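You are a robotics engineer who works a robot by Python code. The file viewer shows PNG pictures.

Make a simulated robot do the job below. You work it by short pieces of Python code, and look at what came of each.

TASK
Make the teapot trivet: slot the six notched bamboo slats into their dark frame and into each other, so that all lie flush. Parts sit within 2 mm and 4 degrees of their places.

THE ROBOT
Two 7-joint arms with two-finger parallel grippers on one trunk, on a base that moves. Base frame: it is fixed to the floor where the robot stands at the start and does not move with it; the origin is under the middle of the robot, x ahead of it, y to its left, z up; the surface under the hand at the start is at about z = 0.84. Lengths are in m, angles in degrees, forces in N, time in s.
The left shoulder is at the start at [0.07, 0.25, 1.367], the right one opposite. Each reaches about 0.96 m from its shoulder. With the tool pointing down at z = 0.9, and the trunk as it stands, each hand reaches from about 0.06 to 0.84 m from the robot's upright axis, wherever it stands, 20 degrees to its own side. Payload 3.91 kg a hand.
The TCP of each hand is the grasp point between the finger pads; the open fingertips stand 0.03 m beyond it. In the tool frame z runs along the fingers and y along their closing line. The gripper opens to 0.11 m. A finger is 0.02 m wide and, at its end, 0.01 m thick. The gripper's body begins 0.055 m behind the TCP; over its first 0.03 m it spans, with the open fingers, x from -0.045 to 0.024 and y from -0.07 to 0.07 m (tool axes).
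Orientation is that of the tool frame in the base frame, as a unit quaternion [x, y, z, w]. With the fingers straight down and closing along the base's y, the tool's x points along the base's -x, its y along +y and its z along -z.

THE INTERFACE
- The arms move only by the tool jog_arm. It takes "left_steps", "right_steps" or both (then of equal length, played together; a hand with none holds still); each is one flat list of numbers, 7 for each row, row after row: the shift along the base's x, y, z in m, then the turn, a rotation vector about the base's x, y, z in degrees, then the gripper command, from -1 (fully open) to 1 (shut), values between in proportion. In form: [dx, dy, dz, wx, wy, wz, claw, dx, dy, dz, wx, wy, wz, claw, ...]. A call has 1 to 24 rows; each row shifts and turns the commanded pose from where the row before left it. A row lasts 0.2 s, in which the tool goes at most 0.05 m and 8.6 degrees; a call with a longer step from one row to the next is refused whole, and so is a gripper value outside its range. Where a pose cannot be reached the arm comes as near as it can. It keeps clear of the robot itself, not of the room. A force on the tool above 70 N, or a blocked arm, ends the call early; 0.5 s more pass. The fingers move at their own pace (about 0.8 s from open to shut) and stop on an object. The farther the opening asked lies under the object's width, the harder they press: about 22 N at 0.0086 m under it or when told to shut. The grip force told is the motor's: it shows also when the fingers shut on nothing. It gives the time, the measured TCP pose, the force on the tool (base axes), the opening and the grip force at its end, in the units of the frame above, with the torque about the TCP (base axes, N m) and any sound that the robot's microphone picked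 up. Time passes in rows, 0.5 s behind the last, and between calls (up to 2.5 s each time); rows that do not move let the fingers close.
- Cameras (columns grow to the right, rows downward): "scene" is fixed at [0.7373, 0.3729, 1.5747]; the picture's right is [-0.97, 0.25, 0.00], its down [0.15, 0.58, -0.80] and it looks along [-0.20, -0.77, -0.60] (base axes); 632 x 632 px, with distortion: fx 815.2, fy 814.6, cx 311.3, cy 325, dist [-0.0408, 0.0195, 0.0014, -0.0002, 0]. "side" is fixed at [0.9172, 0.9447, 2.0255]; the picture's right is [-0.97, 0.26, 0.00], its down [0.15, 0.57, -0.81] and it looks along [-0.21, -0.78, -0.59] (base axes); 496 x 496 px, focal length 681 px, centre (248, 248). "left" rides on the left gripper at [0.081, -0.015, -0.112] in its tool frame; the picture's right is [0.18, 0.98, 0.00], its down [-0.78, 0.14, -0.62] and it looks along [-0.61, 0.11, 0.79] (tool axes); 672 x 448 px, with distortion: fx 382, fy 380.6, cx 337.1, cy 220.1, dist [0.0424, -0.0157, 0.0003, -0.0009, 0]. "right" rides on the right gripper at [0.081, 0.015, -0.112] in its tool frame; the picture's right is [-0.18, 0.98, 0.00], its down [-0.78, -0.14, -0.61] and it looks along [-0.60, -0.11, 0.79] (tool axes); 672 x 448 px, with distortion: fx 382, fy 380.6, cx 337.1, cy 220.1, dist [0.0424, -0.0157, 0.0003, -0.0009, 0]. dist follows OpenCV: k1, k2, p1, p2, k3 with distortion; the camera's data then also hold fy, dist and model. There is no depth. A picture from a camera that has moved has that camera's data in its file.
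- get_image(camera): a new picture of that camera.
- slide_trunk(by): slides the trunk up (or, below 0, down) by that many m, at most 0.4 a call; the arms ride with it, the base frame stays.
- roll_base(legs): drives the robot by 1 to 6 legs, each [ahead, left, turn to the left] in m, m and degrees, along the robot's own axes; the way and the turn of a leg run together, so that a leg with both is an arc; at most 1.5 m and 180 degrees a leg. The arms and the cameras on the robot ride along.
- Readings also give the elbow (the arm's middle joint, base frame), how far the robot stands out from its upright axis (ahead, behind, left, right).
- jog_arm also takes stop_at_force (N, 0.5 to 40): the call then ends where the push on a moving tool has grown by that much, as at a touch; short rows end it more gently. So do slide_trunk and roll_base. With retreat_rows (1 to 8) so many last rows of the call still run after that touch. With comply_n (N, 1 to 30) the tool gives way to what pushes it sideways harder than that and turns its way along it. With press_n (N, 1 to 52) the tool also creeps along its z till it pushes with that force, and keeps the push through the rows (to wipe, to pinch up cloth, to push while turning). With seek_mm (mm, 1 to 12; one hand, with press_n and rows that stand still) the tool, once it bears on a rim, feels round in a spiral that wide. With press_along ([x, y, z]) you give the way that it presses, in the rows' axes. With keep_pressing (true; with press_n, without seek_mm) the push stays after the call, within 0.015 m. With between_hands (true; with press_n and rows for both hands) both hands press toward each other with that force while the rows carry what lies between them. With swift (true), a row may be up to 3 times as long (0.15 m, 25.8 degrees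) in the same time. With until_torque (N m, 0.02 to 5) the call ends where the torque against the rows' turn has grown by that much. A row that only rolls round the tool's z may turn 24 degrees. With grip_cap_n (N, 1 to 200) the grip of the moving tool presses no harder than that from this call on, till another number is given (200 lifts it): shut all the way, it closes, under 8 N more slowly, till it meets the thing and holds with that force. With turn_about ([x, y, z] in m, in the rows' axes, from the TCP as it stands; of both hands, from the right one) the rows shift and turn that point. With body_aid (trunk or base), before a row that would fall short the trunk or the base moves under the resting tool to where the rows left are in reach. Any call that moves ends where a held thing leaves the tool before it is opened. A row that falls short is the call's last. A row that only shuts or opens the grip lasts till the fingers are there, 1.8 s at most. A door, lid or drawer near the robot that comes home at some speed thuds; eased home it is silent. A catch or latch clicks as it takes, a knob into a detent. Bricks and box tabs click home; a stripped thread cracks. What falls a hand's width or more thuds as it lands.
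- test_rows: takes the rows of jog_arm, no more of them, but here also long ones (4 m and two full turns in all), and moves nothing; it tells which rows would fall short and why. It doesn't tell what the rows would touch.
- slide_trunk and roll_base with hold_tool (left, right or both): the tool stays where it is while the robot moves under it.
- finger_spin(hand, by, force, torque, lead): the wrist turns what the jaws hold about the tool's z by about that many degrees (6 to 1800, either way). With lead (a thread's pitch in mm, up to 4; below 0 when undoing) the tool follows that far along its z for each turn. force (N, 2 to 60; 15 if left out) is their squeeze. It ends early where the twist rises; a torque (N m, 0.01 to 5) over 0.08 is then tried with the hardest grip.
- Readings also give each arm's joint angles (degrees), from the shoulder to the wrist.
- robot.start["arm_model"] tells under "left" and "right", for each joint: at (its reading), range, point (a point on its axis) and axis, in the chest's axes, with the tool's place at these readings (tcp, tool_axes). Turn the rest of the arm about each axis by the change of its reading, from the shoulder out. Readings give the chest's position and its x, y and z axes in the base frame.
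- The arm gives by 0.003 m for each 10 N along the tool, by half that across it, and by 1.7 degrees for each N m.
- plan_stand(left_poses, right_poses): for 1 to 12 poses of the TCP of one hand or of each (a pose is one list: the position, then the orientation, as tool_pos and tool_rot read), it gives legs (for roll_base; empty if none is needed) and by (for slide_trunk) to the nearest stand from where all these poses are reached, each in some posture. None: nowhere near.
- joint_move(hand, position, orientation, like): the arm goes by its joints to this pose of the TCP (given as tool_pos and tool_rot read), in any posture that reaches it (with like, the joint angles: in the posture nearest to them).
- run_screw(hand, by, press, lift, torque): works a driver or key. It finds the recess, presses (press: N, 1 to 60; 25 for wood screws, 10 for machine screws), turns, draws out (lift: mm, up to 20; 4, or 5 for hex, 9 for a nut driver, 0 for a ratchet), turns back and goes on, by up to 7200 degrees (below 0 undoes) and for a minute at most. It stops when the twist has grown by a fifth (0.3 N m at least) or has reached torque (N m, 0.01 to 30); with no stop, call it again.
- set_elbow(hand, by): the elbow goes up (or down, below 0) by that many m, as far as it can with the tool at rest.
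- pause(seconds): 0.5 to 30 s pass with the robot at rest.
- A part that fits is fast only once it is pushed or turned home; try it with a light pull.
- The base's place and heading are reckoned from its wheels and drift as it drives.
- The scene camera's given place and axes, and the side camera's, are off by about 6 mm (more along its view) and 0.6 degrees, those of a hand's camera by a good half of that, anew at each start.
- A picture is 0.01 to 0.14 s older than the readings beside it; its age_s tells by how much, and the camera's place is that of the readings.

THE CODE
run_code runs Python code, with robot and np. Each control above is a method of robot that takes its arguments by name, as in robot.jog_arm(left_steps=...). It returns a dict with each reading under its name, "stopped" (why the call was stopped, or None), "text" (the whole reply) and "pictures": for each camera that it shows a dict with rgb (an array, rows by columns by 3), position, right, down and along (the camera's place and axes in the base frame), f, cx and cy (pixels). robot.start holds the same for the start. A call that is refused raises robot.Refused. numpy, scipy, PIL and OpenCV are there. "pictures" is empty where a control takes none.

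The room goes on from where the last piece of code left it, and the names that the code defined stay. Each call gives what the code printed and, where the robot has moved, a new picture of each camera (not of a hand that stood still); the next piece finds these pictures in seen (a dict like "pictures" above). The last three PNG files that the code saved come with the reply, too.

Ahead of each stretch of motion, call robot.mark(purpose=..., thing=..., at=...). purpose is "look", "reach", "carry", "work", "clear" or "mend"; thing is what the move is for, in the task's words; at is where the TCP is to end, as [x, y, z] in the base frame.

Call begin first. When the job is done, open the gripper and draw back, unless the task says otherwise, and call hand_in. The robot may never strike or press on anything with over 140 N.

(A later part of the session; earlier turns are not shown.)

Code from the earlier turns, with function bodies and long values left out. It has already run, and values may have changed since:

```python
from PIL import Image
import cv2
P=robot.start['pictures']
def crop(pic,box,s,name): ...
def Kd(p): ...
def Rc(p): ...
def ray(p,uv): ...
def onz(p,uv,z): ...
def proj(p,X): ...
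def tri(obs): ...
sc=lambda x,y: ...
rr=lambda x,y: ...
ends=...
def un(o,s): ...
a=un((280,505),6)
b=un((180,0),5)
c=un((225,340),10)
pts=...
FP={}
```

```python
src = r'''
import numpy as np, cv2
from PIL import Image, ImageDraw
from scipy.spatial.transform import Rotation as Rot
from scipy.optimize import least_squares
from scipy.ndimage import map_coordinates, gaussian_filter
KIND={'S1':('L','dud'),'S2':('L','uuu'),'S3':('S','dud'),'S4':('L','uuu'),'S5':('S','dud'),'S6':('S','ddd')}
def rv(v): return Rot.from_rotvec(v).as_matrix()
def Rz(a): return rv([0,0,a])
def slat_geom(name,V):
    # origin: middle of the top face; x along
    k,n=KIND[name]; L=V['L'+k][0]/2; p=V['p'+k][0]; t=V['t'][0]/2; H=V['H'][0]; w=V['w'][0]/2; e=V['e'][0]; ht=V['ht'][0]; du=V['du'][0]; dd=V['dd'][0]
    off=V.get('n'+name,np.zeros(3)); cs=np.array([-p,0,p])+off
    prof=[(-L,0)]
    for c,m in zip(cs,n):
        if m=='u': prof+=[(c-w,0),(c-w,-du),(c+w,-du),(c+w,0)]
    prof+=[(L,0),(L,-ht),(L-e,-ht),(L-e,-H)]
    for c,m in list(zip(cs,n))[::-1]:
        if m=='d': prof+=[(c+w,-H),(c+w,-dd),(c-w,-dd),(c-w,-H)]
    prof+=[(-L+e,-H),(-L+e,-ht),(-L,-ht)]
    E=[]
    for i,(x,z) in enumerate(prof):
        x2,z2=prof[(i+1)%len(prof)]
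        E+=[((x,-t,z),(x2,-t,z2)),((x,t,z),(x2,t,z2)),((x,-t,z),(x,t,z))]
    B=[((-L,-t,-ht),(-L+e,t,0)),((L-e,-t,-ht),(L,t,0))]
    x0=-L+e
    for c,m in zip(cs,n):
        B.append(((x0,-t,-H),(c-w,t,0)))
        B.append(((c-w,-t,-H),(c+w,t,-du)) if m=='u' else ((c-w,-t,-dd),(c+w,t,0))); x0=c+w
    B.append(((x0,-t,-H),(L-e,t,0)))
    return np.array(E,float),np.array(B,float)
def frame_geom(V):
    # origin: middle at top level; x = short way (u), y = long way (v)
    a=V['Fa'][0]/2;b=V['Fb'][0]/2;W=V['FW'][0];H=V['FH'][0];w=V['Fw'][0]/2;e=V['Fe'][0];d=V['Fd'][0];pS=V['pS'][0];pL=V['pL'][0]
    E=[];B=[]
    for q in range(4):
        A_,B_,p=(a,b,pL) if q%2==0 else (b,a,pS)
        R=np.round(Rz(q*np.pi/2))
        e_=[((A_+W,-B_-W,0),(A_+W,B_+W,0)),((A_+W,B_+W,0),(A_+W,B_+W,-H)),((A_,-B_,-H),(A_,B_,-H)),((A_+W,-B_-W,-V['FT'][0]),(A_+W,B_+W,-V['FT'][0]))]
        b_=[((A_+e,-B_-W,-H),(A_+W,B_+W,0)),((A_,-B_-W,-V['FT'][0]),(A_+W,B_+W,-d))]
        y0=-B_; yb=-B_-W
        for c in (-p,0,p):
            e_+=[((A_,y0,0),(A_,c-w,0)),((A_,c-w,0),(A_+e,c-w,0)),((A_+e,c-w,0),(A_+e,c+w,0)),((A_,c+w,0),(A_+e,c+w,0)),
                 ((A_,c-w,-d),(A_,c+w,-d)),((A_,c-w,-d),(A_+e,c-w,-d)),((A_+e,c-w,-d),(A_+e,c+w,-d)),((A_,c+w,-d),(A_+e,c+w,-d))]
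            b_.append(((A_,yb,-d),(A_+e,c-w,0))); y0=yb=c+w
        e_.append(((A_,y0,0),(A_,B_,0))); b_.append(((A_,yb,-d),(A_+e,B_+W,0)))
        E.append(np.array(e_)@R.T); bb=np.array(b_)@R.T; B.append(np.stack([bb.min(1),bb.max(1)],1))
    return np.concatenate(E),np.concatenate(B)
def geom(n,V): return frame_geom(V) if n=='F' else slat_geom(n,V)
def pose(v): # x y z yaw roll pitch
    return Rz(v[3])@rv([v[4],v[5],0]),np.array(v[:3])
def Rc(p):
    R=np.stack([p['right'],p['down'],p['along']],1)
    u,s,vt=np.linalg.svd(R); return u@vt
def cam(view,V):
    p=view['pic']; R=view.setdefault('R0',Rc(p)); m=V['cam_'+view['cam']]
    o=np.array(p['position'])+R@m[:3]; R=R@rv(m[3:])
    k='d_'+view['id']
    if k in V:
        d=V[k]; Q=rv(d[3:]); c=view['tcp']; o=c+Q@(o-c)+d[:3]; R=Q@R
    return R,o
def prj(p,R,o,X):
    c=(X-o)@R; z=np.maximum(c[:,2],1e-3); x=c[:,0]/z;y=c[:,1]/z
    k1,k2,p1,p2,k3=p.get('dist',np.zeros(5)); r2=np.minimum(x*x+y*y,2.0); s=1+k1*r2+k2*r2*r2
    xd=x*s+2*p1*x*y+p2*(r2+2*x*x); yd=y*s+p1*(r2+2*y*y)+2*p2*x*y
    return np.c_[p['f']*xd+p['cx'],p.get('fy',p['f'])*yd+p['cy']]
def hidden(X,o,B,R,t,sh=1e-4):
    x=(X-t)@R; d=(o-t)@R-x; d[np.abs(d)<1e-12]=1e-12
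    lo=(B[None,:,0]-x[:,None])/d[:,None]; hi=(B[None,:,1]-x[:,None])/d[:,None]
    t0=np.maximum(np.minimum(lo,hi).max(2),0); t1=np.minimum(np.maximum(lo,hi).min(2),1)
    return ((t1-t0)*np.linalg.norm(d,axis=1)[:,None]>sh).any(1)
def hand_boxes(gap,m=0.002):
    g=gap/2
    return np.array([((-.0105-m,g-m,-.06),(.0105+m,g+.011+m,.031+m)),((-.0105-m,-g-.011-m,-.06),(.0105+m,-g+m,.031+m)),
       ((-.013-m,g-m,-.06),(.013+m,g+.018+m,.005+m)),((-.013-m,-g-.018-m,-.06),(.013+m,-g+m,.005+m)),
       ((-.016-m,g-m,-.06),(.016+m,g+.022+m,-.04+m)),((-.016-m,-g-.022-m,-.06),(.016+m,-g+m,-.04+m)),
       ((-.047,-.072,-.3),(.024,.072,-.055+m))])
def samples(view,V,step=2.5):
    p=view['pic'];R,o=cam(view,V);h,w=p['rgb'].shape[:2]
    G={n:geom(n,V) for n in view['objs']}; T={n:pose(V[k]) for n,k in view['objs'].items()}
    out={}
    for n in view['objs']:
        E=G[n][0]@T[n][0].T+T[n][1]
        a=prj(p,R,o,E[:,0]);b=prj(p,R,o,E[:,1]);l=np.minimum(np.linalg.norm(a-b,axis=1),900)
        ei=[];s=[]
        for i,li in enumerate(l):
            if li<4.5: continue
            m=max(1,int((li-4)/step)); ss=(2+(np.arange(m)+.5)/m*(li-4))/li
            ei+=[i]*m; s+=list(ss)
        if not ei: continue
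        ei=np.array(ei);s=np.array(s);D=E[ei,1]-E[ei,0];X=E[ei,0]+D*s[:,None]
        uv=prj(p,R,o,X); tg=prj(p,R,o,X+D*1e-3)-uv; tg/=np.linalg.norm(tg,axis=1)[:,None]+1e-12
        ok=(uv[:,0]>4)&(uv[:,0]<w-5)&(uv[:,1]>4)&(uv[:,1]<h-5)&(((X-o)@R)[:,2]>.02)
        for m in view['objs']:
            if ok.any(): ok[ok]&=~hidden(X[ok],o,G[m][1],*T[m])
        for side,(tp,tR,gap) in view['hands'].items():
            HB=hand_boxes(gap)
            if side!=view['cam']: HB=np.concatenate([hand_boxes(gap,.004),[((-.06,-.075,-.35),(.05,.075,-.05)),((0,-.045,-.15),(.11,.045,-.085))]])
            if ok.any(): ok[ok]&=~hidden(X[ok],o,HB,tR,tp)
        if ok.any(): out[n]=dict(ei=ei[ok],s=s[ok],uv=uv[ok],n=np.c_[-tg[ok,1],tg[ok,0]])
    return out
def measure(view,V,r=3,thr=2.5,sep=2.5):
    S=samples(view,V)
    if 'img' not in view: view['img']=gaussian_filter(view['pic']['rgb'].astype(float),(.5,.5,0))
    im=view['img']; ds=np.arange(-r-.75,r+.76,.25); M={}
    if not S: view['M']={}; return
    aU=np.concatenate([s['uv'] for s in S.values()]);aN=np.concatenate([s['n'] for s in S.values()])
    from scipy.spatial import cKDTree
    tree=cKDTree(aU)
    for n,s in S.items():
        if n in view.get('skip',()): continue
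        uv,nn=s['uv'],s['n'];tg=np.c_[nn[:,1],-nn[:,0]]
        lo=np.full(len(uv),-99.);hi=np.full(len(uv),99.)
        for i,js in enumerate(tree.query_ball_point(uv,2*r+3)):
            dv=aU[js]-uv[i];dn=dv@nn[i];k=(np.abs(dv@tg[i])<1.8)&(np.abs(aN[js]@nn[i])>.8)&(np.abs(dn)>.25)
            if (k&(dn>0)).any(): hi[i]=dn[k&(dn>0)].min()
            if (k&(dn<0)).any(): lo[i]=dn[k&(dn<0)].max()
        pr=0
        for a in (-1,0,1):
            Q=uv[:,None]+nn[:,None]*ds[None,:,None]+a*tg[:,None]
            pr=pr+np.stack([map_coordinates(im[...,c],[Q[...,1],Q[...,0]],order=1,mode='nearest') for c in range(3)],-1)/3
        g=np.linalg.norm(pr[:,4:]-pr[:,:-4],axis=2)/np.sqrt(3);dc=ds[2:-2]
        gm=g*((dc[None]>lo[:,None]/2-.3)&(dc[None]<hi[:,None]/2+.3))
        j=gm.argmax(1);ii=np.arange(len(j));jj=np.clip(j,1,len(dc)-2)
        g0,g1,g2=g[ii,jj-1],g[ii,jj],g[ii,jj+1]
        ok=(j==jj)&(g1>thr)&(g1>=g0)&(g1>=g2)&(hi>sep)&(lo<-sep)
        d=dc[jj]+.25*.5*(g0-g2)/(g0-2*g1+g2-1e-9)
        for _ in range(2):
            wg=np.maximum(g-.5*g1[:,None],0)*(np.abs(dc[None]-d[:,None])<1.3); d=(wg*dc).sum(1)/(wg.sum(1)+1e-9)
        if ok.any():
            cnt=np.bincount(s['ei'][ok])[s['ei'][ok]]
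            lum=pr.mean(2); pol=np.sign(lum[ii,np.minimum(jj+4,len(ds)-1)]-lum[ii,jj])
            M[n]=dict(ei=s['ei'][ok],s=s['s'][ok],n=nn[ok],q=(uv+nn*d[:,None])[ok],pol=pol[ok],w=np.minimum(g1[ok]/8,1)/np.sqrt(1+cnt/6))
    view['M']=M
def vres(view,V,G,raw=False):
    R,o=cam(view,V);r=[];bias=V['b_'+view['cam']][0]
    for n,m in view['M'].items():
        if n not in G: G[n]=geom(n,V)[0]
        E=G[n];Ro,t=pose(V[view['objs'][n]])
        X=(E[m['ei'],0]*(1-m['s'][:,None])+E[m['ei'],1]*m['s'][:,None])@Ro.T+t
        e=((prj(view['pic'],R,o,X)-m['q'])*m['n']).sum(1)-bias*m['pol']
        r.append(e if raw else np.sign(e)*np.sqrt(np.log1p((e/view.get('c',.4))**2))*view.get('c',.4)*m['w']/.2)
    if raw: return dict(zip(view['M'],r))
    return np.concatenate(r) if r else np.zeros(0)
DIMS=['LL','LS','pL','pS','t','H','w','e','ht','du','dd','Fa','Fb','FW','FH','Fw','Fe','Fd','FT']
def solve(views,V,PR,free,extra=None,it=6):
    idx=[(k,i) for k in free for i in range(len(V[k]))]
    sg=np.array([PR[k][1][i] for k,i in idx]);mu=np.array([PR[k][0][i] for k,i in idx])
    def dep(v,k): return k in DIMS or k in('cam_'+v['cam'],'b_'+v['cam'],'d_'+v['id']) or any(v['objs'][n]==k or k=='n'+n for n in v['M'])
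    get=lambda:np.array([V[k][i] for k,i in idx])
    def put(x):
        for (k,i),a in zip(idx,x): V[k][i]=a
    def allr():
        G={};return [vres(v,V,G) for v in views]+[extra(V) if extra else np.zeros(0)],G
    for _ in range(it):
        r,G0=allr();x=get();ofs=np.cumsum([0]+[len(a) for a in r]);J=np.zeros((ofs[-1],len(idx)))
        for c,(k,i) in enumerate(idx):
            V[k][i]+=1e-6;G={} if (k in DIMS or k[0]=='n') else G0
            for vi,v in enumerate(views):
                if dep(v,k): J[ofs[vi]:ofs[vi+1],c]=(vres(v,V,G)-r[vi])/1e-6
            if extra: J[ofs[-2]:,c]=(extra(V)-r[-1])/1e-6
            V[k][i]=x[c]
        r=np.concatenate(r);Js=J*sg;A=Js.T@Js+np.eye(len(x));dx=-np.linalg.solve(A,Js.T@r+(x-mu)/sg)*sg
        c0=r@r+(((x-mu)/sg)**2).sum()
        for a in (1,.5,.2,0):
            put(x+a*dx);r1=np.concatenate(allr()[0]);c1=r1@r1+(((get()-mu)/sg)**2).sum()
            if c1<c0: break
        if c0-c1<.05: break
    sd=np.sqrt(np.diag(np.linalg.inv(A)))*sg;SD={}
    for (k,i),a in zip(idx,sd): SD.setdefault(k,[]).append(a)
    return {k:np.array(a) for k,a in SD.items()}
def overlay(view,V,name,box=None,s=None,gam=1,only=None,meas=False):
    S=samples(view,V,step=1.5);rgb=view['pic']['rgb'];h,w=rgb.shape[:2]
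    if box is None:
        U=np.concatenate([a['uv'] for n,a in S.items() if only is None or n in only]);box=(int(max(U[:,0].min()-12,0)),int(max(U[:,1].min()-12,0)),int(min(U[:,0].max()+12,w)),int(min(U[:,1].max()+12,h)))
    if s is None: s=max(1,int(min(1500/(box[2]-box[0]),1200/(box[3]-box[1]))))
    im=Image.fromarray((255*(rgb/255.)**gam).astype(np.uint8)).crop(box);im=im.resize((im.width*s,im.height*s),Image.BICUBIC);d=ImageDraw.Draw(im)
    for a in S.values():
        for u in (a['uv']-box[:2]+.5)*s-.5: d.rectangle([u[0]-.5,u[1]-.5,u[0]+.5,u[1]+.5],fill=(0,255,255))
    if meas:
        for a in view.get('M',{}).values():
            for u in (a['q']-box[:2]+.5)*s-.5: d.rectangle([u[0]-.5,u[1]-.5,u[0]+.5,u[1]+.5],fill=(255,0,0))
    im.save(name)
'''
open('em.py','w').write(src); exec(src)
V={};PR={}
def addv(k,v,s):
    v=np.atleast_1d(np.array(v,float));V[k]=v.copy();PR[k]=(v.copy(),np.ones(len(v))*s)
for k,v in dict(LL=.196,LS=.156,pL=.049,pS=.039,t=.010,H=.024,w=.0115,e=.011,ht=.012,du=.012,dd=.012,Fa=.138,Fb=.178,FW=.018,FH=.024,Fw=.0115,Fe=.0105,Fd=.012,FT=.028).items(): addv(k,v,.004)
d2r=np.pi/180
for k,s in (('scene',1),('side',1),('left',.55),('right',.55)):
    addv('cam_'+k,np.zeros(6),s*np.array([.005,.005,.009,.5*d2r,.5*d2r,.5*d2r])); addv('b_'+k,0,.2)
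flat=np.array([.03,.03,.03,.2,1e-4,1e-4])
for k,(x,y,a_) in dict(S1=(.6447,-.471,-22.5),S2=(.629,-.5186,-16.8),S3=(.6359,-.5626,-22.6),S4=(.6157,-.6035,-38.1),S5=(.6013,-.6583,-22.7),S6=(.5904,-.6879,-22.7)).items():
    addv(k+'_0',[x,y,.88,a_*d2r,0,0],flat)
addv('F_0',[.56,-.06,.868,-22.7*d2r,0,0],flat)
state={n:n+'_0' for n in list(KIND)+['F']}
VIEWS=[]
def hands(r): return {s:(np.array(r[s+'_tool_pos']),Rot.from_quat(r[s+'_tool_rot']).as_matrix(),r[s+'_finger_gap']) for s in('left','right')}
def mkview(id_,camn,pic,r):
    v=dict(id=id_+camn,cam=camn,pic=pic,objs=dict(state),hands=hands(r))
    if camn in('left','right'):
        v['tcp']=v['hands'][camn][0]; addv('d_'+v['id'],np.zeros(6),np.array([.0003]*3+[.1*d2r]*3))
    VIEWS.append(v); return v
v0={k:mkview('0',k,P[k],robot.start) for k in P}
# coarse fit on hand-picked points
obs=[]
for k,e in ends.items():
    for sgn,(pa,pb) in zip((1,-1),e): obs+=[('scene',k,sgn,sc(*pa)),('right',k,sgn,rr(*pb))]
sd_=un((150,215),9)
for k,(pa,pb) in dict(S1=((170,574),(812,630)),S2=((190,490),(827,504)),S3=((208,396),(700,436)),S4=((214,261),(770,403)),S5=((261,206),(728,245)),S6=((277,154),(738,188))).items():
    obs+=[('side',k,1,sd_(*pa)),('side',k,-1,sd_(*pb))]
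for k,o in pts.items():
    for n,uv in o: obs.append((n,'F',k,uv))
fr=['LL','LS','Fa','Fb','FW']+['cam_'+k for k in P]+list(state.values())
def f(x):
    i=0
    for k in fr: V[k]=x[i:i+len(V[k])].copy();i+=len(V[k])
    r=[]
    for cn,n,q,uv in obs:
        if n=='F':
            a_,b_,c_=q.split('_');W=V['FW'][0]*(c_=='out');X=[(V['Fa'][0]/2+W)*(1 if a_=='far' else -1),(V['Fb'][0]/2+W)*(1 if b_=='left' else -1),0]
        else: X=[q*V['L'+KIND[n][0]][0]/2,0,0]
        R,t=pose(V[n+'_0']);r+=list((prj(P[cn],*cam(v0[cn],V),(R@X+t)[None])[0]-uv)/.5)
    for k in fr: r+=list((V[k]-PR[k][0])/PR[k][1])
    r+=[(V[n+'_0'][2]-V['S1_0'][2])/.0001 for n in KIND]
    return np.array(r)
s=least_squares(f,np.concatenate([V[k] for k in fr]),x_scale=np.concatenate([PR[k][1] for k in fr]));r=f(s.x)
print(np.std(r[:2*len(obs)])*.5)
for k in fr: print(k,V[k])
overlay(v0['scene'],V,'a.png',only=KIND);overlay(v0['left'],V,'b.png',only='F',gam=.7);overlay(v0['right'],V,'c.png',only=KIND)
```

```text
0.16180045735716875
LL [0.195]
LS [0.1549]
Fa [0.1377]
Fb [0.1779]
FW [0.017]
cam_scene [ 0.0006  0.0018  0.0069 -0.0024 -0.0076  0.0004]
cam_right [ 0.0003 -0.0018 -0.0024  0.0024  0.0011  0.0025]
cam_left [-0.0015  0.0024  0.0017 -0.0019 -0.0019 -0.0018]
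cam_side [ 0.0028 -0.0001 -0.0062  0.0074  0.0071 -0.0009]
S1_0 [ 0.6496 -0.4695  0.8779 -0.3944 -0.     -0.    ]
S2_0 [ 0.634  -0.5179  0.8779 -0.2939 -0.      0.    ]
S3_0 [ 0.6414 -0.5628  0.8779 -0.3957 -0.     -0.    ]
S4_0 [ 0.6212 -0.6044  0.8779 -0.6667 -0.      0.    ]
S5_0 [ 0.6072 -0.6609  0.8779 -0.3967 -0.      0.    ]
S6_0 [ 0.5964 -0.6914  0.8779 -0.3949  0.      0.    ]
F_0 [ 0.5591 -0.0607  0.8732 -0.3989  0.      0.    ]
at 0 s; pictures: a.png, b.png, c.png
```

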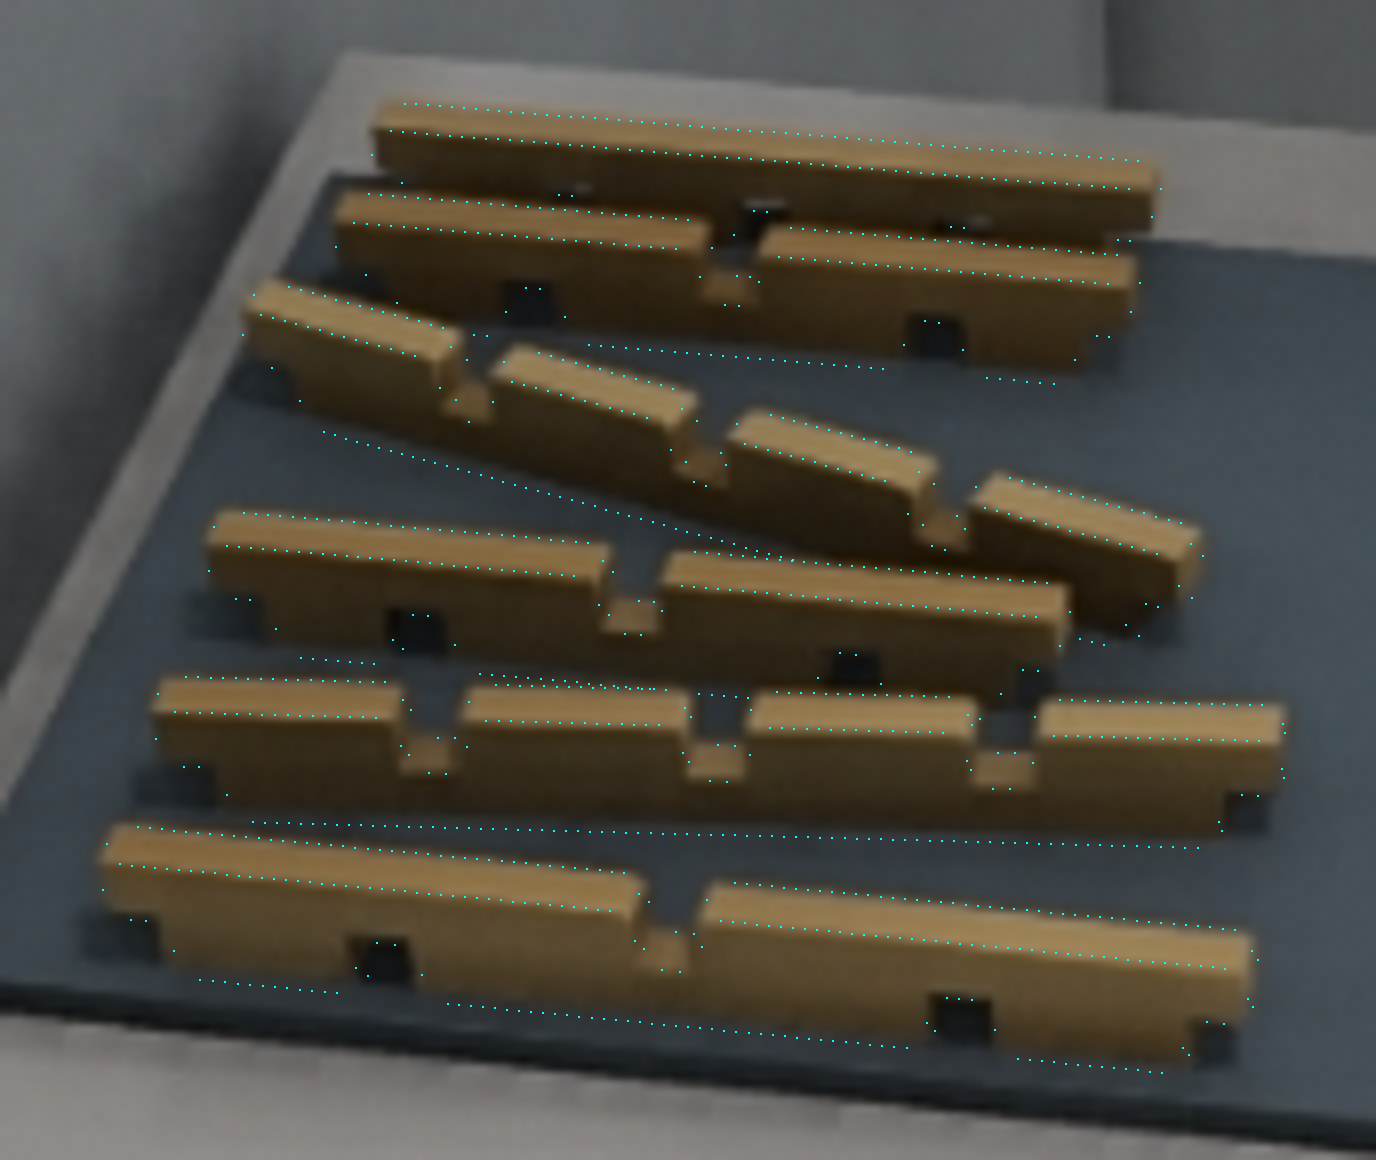

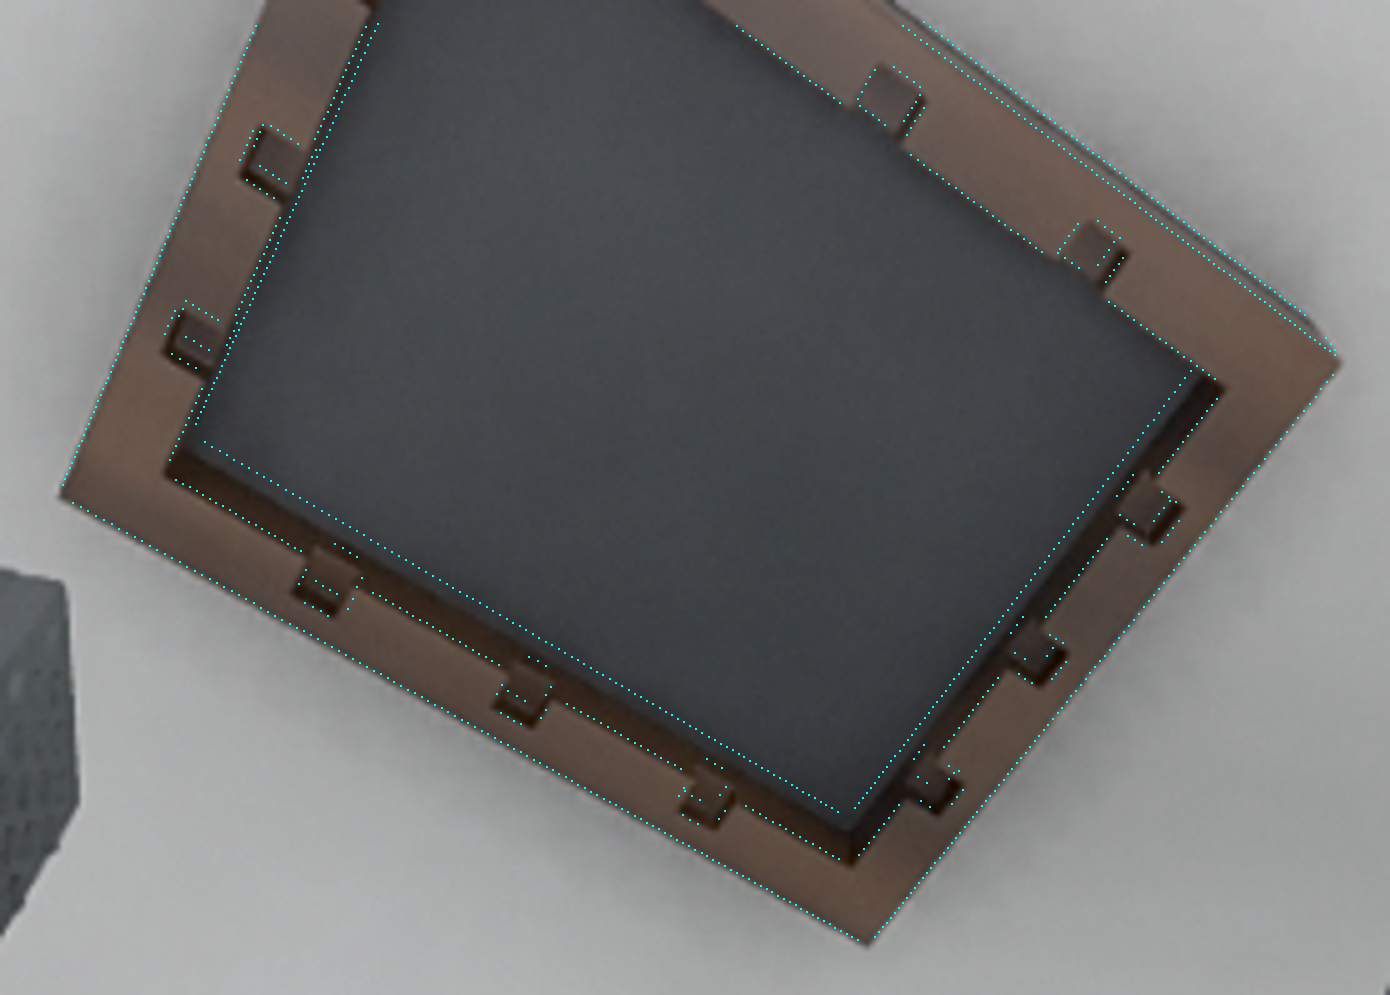

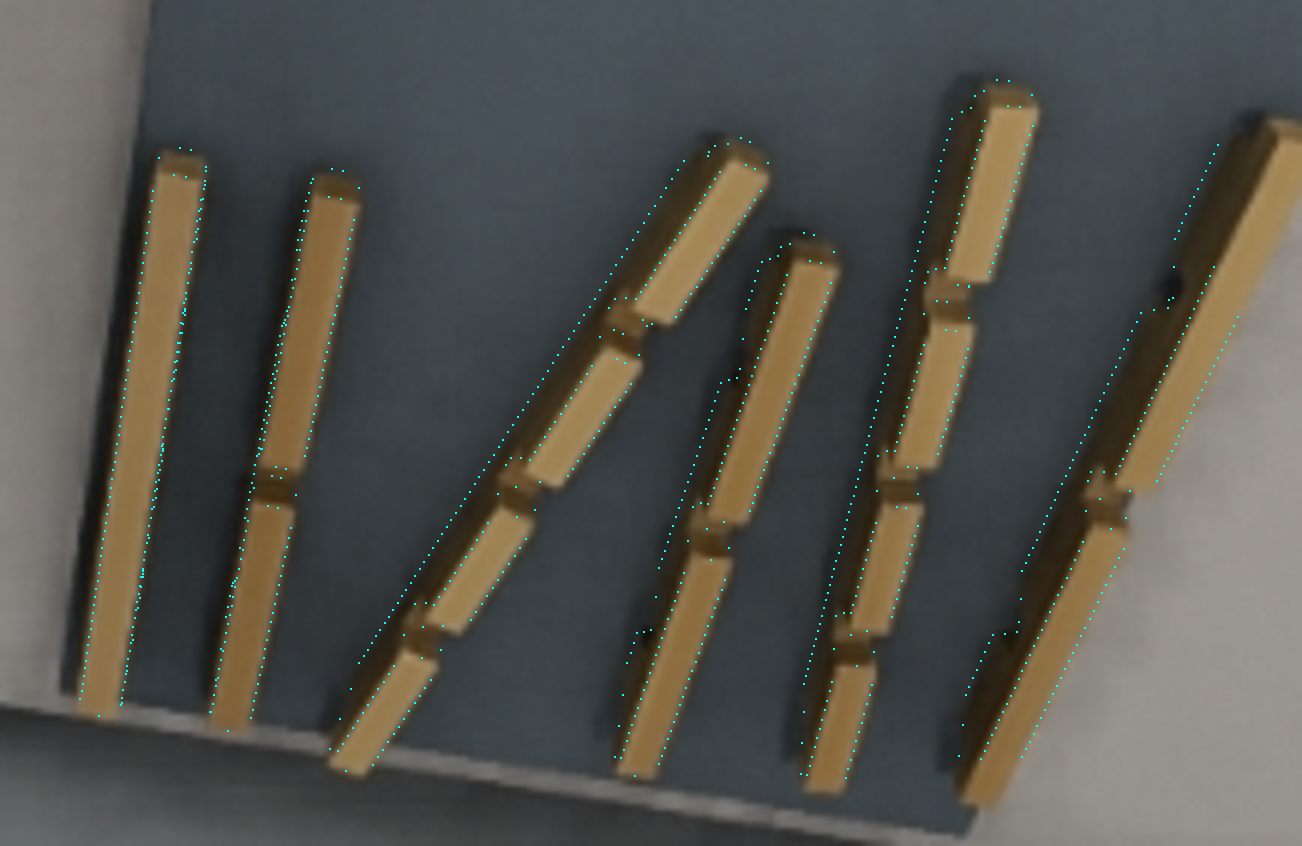

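```python
for k,v in dict(LL=.195,LS=.155,pL=.05,pS=.04,t=.010,H=.02,w=.011,e=.011,ht=.010,du=.010,dd=.010,FH=.02,Fw=.011,Fe=.010,Fd=.010,FT=.026).items(): addv(k,v,.002)
def extra(V): return np.array([(V[n+'_0'][2]-V['S1_0'][2])/.00005 for n in KIND])
import time;t0=time.time()
for r_ in (2.5,1.5,1.5):
    for v in VIEWS: measure(v,V,r=r_)
    SD=solve(VIEWS,V,PR,list(V),extra)
print(time.time()-t0)
def show(keys):
    for k in keys: print(k,np.round(V[k]*1000,2),'+-',np.round(SD.get(k,np.zeros(1))*1000,2))
show(V)
for v in VIEWS: print(v['id'],{n:(len(e),round(float(np.median(np.abs(e))),2)) for n,e in vres(v,V,{},True).items()})
def Rtool(yaw,tilt=0): return Rz(yaw)@rv([0,-tilt,0])@np.diag([-1.,1,-1])
def q(R): return list(Rot.from_matrix(R).as_quat())
poses=[list(V[n+'_0'][:2])+[.89]+q(Rtool(V[n+'_0'][3])) for n in KIND]
RF,tF=pose(V['F_0'])
poses+=[list((tF+RF@[x,y,.012]))+q(Rtool(V['F_0'][3]+a)) for x,y,a in((.04,0,np.pi/2),(-.04,0,np.pi/2),(0,.05,0),(0,-.05,0))]
print(robot.plan_stand(right_poses=[[float(a) for a in p] for p in poses]))
g1=robot.get_image(camera='scene');print(g1.keys(),g1['text'])
print(np.std(g1['pictures']['scene']['rgb'].astype(float)-P['scene']['rgb']))
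```

```text
2.1884548664093018
LL [194.42] +- [0.75]
LS [154.37] +- [0.62]
pL [49.78] +- [0.19]
pS [39.82] +- [0.17]
t [10.17] +- [0.08]
H [21.56] +- [0.13]
w [11.41] +- [0.13]
e [9.45] +- [0.23]
ht [10.2] +- [0.15]
du [11.22] +- [0.11]
dd [10.36] +- [0.17]
Fa [137.78] +- [0.53]
Fb [177.5] +- [0.68]
FW [16.68] +- [0.08]
FH [18.27] +- [0.18]
Fw [11.22] +- [0.09]
Fe [9.58] +- [0.06]
Fd [8.5] +- [0.11]
FT [27.7] +- [0.36]
cam_scene [ 0.56  1.89  6.9  -4.33 -7.94  0.01] +- [2.6  2.48 3.27 1.01 2.28 1.64]
b_scene [56.68] +- [18.06]
cam_side [ 4.8  -0.07 -1.38  6.19  5.82  0.09] +- [3.7  3.17 5.86 1.47 2.34 2.27]
b_side [55.15] +- [35.6]
cam_left [ 1.93  5.69  3.54 -0.82 -1.88  0.6 ] +- [2.01 1.88 2.58 2.15 2.65 2.57]
b_left [88.82] +- [32.58]
cam_right [ 0.02 -2.26  0.29  2.03  4.48  3.31] +- [2.29 2.07 2.92 2.54 2.7  2.53]
b_right [-15.34] +- [22.73]
S1_0 [ 650.99 -467.93  876.25 -401.02   -0.     -0.  ] +- [2.53 2.16 2.81 2.85 0.1  0.1 ]
S2_0 [ 635.27 -516.15  876.23 -294.12   -0.      0.01] +- [2.57 2.22 2.81 2.79 0.1  0.1 ]
S3_0 [ 642.79 -561.18  876.24 -400.32    0.      0.  ] +- [2.63 2.31 2.81 2.95 0.1  0.1 ]
S4_0 [ 622.08 -602.93  876.24 -669.26   -0.     -0.  ] +- [2.67 2.39 2.81 2.76 0.1  0.1 ]
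S5_0 [ 608.47 -659.3   876.24 -399.12    0.     -0.  ] +- [2.74 2.53 2.81 2.92 0.1  0.1 ]
S6_0 [ 597.15 -690.08  876.25 -398.01   -0.     -0.  ] +- [2.77 2.61 2.81 2.88 0.1  0.1 ]
F_0 [ 560.98  -56.67  876.84 -399.97   -0.     -0.  ] +- [2.14 2.02 2.86 2.54 0.1  0.1 ]
d_0right [-0.02  0.   -0.02  0.73 -0.02  0.01] +- [0.3  0.3  0.3  1.66 1.66 1.67]
d_0left [ 0.06  0.03  0.03 -0.24  0.11 -0.28] +- [0.3  0.3  0.3  1.66 1.65 1.67]
0scene {'S1': (151, 0.08), 'S2': (129, 0.11), 'S3': (90, 0.08), 'S4': (115, 0.06), 'S5': (103, 0.07), 'S6': (81, 0.09), 'F': (308, 0.08)}
0right {'S1': (110, 0.09), 'S2': (78, 0.06), 'S3': (67, 0.05), 'S4': (113, 0.06), 'S5': (46, 0.09), 'S6': (97, 0.08), 'F': (2, 0.04)}
0left {'F': (553, 0.07)}
0side {'S1': (1, 0.27), 'S2': (15, 0.1), 'S3': (4, 0.21), 'S4': (11, 0.06), 'S5': (7, 0.16), 'F': (225, 0.12)}
{'stopped': None, 'text': 'legs: [[0.15, 0.0, 0.0]]\nby: -0.1', 'legs': [[0.15, 0.0, 0.0]], 'by': -0.1, 'pictures': {}}
dict_keys(['stopped', 'text', 'taken', 'pictures']) taken
1.0814182733675943
at 0 s; pictures: scene, side
```

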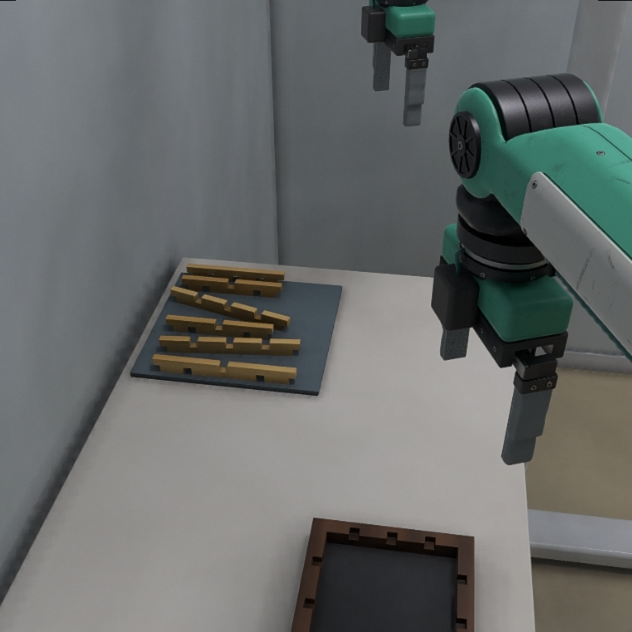

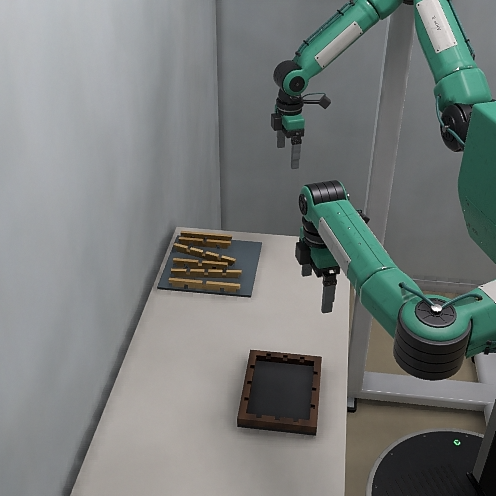

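```python
cur=robot.start
def row(p0,R0,p1,R1,g): return [float(a) for a in list(np.array(p1)-p0)+list(np.degrees(Rot.from_matrix(R1@R0.T).as_rotvec()))+[g]]
p0,R0,_=hands(cur)['right']
for n,p in zip(list(KIND)+list('abcd'),poses):
    r=robot.test_rows(right_steps=row(p0,R0,p[:3],Rot.from_quat(p[3:]).as_matrix(),-1)); print(n,r['text'])
    print('   ',robot.plan_stand(right_poses=[[float(a) for a in p]])['text'])
# table edge
R,o=cam(v0['side'],V)
def onzv(view,uv,z):
    R,o=cam(view,V);p=dict(view['pic']);p.update(position=o,right=R[:,0],down=R[:,1],along=R[:,2]);return onz(p,uv,z)
X=onzv(v0['side'],[(349,330),(345,490),(178,227),(72,494)],.845);print(X,X@RF)
X=onzv(v0['side'],[(355,398),(470,403),(355,375),(352,410),(370,480),(440,432)],.1);print(X,X@RF)
```

```text
S1 every row is in reach
    legs: [[0.075, -0.075, 0.0]]
by: 0.0
S2 every row is in reach
    legs: [[0.075, -0.075, 0.0]]
by: 0.0
S3 every row is in reach
    legs: [[0.075, 0.0, 0.0]]
by: -0.1
S4 every row is in reach
    legs: [[0.075, -0.075, 0.0]]
by: 0.0
S5 every row is in reach
    legs: [[0.075, -0.075, 0.0]]
by: -0.1
S6 every row is in reach
    legs: [[0.075, -0.075, 0.0]]
by: -0.1
a every row is in reach
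    legs: []
by: -0.1
b right hand would fall short: row 1 (row 1: the arm would meet the other arm; short by 0.141 m and 15.0 degrees; another posture of the arm reaches the last pose; with body_aid the robot looks for a place from which the rows are in reach)
    legs: []
by: 0.0
c right hand would fall short: row 1 (row 1: the arm would meet the other arm; short by 0.175 m and 6.0 degrees; another posture of the arm reaches the last pose; with body_aid the robot looks for a place from which the rows are in reach)
    legs: [[0.0, 0.075, 0.0]]
by: 0.0
d every row is in reach
    legs: []
by: 0.0
[[ 0.3287 -0.2196  0.845 ]
 [ 0.5112  0.2124  0.845 ]
 [ 0.6641 -0.7897  0.845 ]
 [ 1.0347  0.0818  0.845 ]] [[ 0.3883 -0.0743  0.845 ]
 [ 0.3882  0.3947  0.845 ]
 [ 0.9192 -0.4688  0.845 ]
 [ 0.9212  0.4782  0.845 ]]
[[ 0.0774 -0.6057  0.1   ]
 [-0.3219 -0.4744  0.1   ]
 [ 0.0331 -0.7133  0.1   ]
 [ 0.1098 -0.5553  0.1   ]
 [ 0.1647 -0.2648  0.1   ]
 [-0.1516 -0.3829  0.1   ]] [[ 0.3071 -0.5278  0.1   ]
 [-0.1118 -0.5623  0.1   ]
 [ 0.3083 -0.6441  0.1   ]
 [ 0.3173 -0.4688  0.1   ]
 [ 0.2548 -0.1798  0.1   ]
 [ 0.0094 -0.4117  0.1   ]]
at 0 s; pictures: scene, side
```

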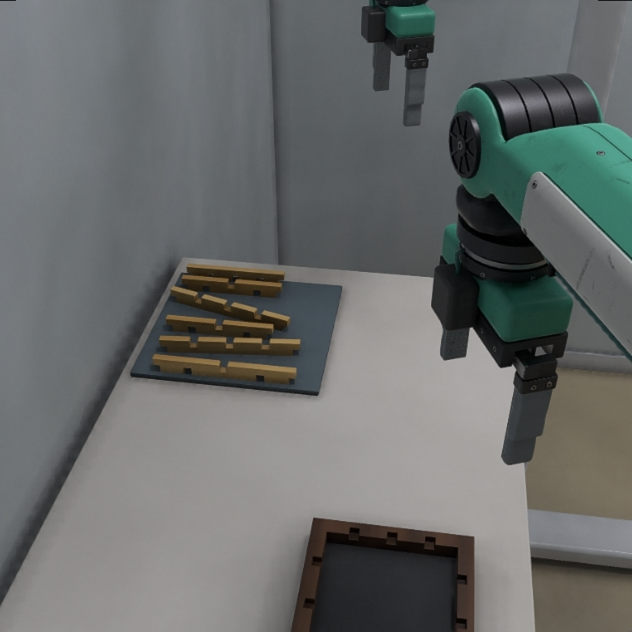

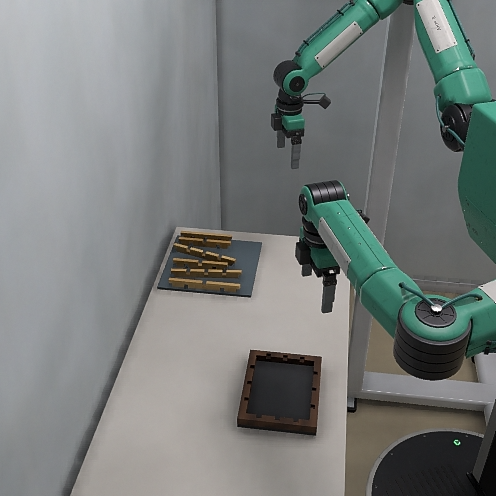

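```python
def gcmd(gap): return float(1-gap/.055)
def path(pts,R0,R1,n,rad=.04,rot=(0,1),ease=.3):
    # rounded polyline, eased speed; returns n+1 poses
    pts=[np.array(p,float) for p in pts];Q=[pts[0]]
    for a,b,c in zip(pts,pts[1:],pts[2:]):
        r1=min(rad,np.linalg.norm(a-b)*.6);r2=min(rad,np.linalg.norm(c-b)*.6)
        A=b+(a-b)/np.linalg.norm(a-b)*r1;C=b+(c-b)/np.linalg.norm(c-b)*r2
        Q+=[(1-t)**2*A+2*t*(1-t)*b+t*t*C for t in np.linspace(0,1,12)]
    Q=np.array(Q+[pts[-1]]);s=np.r_[0,np.cumsum(np.linalg.norm(np.diff(Q,axis=0),axis=1)+1e-12)]
    t=(np.arange(n)+.5)/n;v=np.minimum(1,np.minimum(t,1-t)/ease);u=np.r_[0,np.cumsum(v)]/v.sum()
    X=np.stack([np.interp(u*s[-1],s,Q[:,i]) for i in range(3)],1)
    tt=(t-rot[0])/(rot[1]-rot[0]);vr=np.clip(np.minimum(tt,1-tt)/.15,0,1);ur=np.r_[0,np.cumsum(vr)]/vr.sum()
    w=Rot.from_matrix(R1@R0.T).as_rotvec()
    return [(x,rv(w*a)@R0) for x,a in zip(X,ur)]
def rows(ps,g):
    g=np.ones(len(ps)-1)*g;out=[]
    for (a,A),(b,B),gi in zip(ps,ps[1:],g): out+=row(a,A,b,B,gi)
    m=np.array(out).reshape(-1,7);assert np.linalg.norm(m[:,:3],axis=1).max()<=.05 and np.linalg.norm(m[:,3:6],axis=1).max()<=8.6,(np.linalg.norm(m[:,:3],axis=1).max(),np.linalg.norm(m[:,3:6],axis=1).max())
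    return out
RF,tF=pose(V['F_0'])
pL_=RF@[.35,.345,0]+[0,0,1.02]
pl0,Rl0,_=hands(cur)['left'];Rcl=Rl0.T@Rc(P['left']);ocl=Rl0.T@(P['left']['position']-pl0)
def ff(x):
    R=Rtool(*x);return prj(P['left'],R@Rcl,pL_+R@ocl,tF[None])[0]-[330,150]
x=least_squares(ff,[-1.3,.3]).x;RL_=Rtool(*x);print(pL_,np.degrees(x),pL_+RL_@ocl)
print(prj(P['left'],RL_@Rcl,pL_+RL_@ocl,np.array([tF+RF@[a*.086,b*.106,0] for a in(-1,1) for b in(-1,1)])))
pR_=np.r_[V['S2_0'][:2],.975]-RF[:,0]*.02;RR_=Rtool(V['S2_0'][3])
print(robot.test_rows(left_steps=row(pl0,Rl0,pL_+[0,0,.11],RL_,-1),right_steps=row(p0,R0,pR_+[0,0,.11],RR_,-1))['text'])
```

```text
[0.4567 0.1815 1.02  ] [-69.4106  37.9013] [0.3967 0.3013 1.0576]
[[208.1295 136.7476]
 [365.0583  79.8292]
 [311.377  187.146 ]
 [452.65   162.8042]]
left hand would fall short: row 1 (row 1: joint 7 at its end (1 is at the shoulder); short by 0.021 m and 7.0 degrees; another posture of the arm reaches the last pose; with body_aid the robot looks for a place from which the rows are in reach)
at 0 s; pictures: scene, side
```

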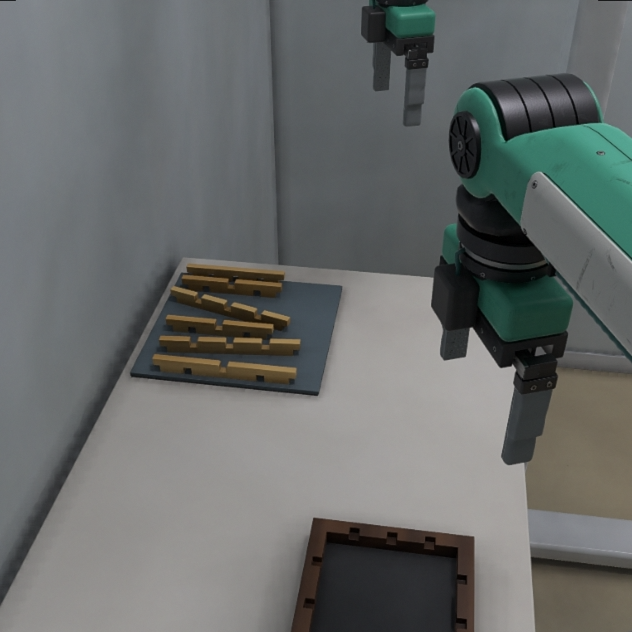

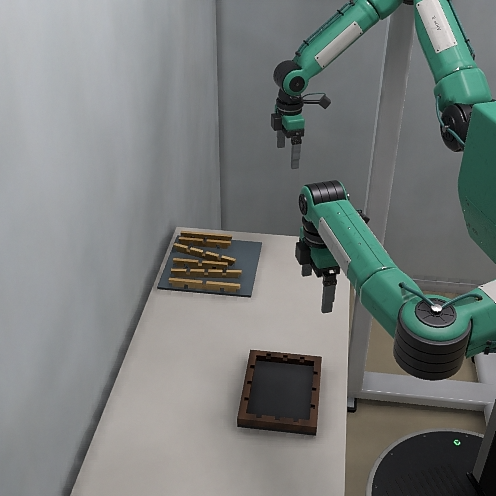

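```python
opts={}
for u,v_,z in((.35,.345,1.05),(.34,.32,1.05),(.33,.30,1.05),(.32,.29,1.04),(.35,.33,1.07)):
    pL_=RF@[u,v_,0]+[0,0,z];x=least_squares(ff,[-1.3,.3]).x;RL_=Rtool(*x);opts[(u,v_,z)]=(pL_,RL_)
    print((u,v_,z),pL_,np.degrees(x),pL_+RL_@ocl,robot.test_rows(left_steps=row(pl0,Rl0,pL_+[0,0,.11],RL_,-1),right_steps=row(p0,R0,pR_+[0,0,.11],RR_,-1))['text'])
```

```text
(0.35, 0.345, 1.05) [0.4567 0.1815 1.05  ] [-69.6328  32.8589] [0.3985 0.2979 1.0992] left hand would fall short: row 1 (row 1: joint 7 at its end (1 is at the shoulder); short by 0.016 m and 5.0 degrees; another posture of the arm reaches the last pose; with body_aid the robot looks for a place from which the rows are in reach)
(0.34, 0.32, 1.05) [0.4378 0.1624 1.05  ] [-63.9242  32.0479] [0.3685 0.2718 1.101 ] every row is in reach
(0.33, 0.3, 1.05) [0.4208 0.1478 1.05  ] [-58.8514  31.7238] [0.3423 0.2505 1.1018] every row is in reach
(0.32, 0.29, 1.04) [0.4077 0.1425 1.04  ] [-55.6153  33.7056] [0.3226 0.242  1.0873] every row is in reach
(0.35, 0.33, 1.07) [0.4509 0.1677 1.07  ] [-67.3188  28.7717] [0.3895 0.2781 1.1283] left hand would fall short: row 1 (row 1: joint 7 at its end (1 is at the shoulder); short by 0.006 m and 2.0 degrees; another posture of the arm reaches the last pose; with body_aid the robot looks for a place from which the rows are in reach)
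at 0 s; pictures: scene, side
```

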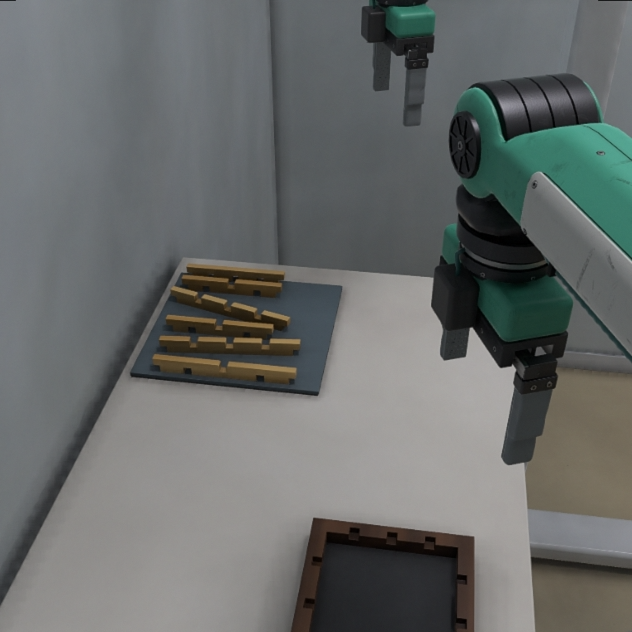

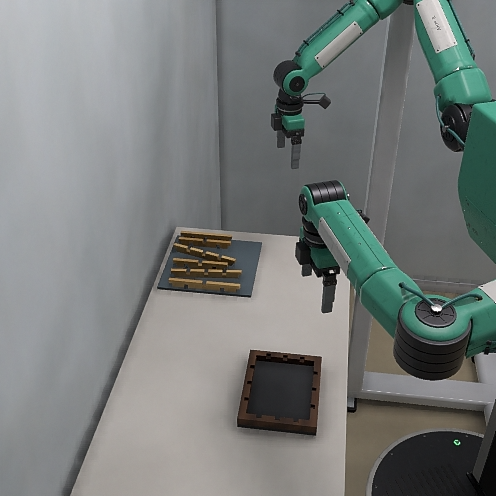

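```python
pL_=RF@[.31,.295,0]+[0,0,1.04];x=least_squares(ff,[-1.3,.3]).x;RL_=Rtool(*x)
robot.mark(purpose='reach',thing='long bamboo slat with three top notches',at=[float(a) for a in np.r_[V['S2_0'][:2],.889]])
cur=robot.slide_trunk(by=-.11);print(cur['text'])
def brief(r):
    print(r['stopped'],'| t',r['clock'],'pos',r['right_tool_pos'],'rot',r['right_tool_rot'],'F',r['right_force'],'T',r['right_ft_torque'],'gap',r['right_finger_gap'],r['right_gripper_force'],'J',r['right_joint angles'],{k:v for k,v in r.items() if 'sound' in k or 'heard' in k})
H_=hands(cur)
v1={k:mkview('1',k,robot.get_image(camera=k)['pictures'][k],cur) for k in('left','right')}
n=14
ls=rows(path([H_['left'][0],pL_],H_['left'][1],RL_,n),-1)
rs=rows(path([H_['right'][0],pR_+[-.02,0,.03],pR_],H_['right'][1],RR_,n),np.r_[-np.ones(6),np.ones(8)*gcmd(.034)])
t=robot.test_rows(left_steps=ls,right_steps=rs)['text'];print(t)
if t.startswith('every'):
    cur=robot.jog_arm(left_steps=ls,right_steps=rs);print(cur['text'],cur['pictures'].keys());print(pR_,q(RR_))
```

```text
clock: 1.9
left_tool_pos: [0.4984, -0.0502, 1.0582]
left_tool_rot: [0.0, 1.0, 0.001, -0.001]
left_force: [0.8, 0.0, 0.4]
left_ft_torque: [-0.02, -0.01, 0.01]
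left_finger_gap: 0.1098
left_gripper_force: 0.0
left_joint angles: [86.7, 12.9, -87.3, 101.4, -92.8, 92.6, -91.7]
left_elbow: [0.4629, 0.3201, 1.2339]
right_tool_pos: [0.3924, -0.5728, 1.0833]
right_tool_rot: [-0.001, 1.0, 0.001, -0.001]
right_force: [0.2, -0.8, 0.0]
right_ft_torque: [0.02, -0.02, 0.03]
right_finger_gap: 0.11
right_gripper_force: 0.1
right_joint angles: [0.1, 127.4, -29.4, 114.3, 119.6, -52.7, 4.0]
right_elbow: [0.0876, -0.5727, 1.4934]
trunk travel left (down, up): [-0.692, 0.248]
robot x, y, heading: [0.0007, 0.0023, 0.2]
stands out: [0.544, 0.29, 0.375, 0.653]
chest position: [0.0031, -0.0023, 1.2562]
chest axes: [[1.0, 0.0, -0.0028], [0.0, 1.0, 0.0016], [0.0028, -0.0016, 1.0]]
left hand would fall short: row 14 (row 14: joint 4 at its end (1 is at the shoulder); short by 0.004 m and 1.0 degrees; the last pose is in reach with the trunk moved by 0.05 m; with body_aid the robot looks for a place from which the rows are in reach)
at 2 s; pictures: scene, right, left, side
```

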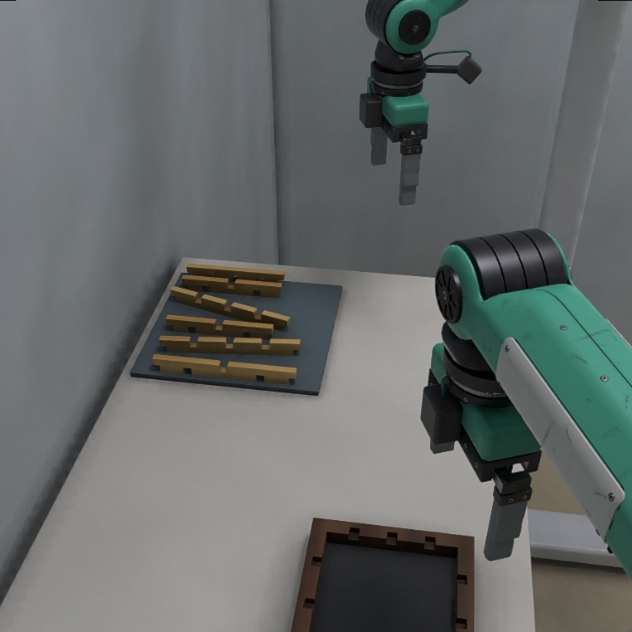

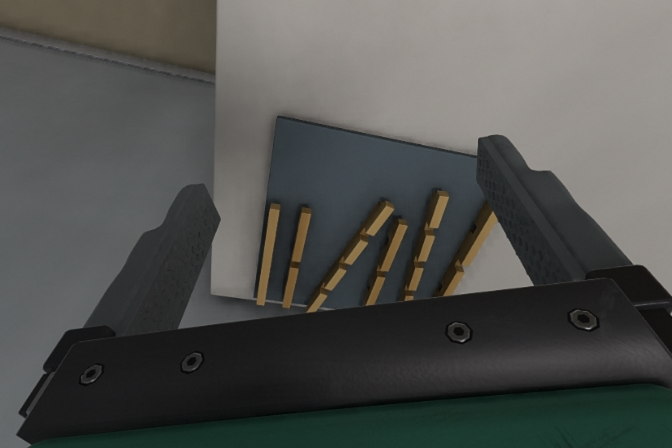

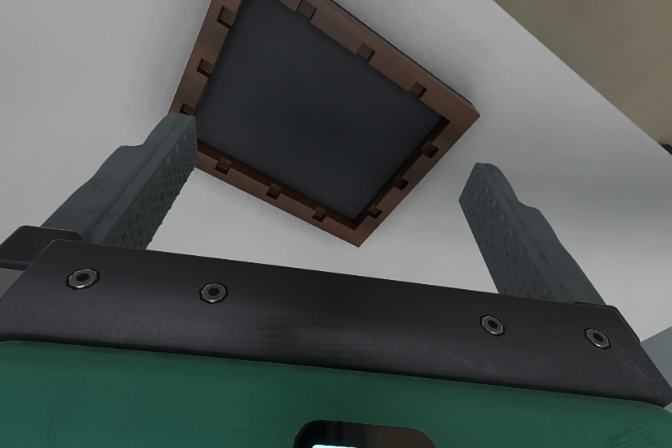

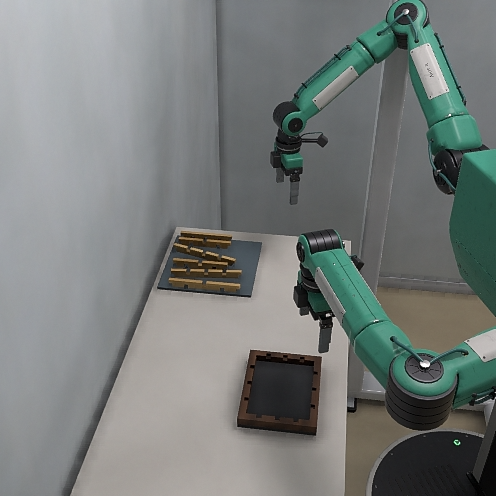

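```python
pL_,RL_=opts[(.33,.30,1.05)]
ls=rows(path([H_['left'][0],pL_],H_['left'][1],RL_,n),-1)
t=robot.test_rows(left_steps=ls,right_steps=rs)['text'];print(t)
if t.startswith('every'):
    cur=robot.jog_arm(left_steps=ls,right_steps=rs);print(cur['text'],cur['pictures'].keys());print(pR_,q(RR_))
```

```text
every row is in reach
clock: 5.8
left_tool_pos: [0.4192, 0.1484, 1.0509]
left_tool_rot: [0.471, 0.839, -0.133, 0.238]
left_force: [-0.5, 0.0, -0.4]
left_ft_torque: [0.0, 0.01, 0.02]
left_finger_gap: 0.1098
left_gripper_force: 0.0
left_joint angles: [80.5, 61.7, -88.7, 140.8, -110.8, 59.5, -156.2]
left_elbow: [0.2751, 0.5943, 1.2245]
right_tool_pos: [0.6152, -0.5085, 0.9741]
right_tool_rot: [0.148, 0.989, -0.003, 0.003]
right_force: [0.1, -0.6, 0.0]
right_ft_torque: [-0.01, -0.03, -0.02]
right_finger_gap: 0.0337
right_gripper_force: 0.1
right_joint angles: [-56.4, 136.8, 13.3, 82.6, 130.7, -47.9, 23.4]
right_elbow: [0.3261, -0.519, 1.4056]
left joints allow a turn about the tool's z of: [20.0, -350.0]
right joints allow a turn about the tool's z of: [160.0, -200.0]
trunk travel left (down, up): [-0.692, 0.248]
robot x, y, heading: [0.0007, 0.0023, 0.2]
stands out: [0.667, 0.29, 0.66, 0.599]
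chest position: [0.0049, -0.0008, 1.2581]
chest axes: [[1.0, 0.0, -0.0034], [0.0, 1.0, 0.0004], [0.0034, -0.0004, 1.0]] dict_keys([])
[ 0.6169 -0.5084  0.975 ] [np.float64(0.14653262783268706), np.float64(0.9892058375183839), np.float64(0.0), np.float64(0.0)]
at 6 s; pictures: scene, right, left, side
```

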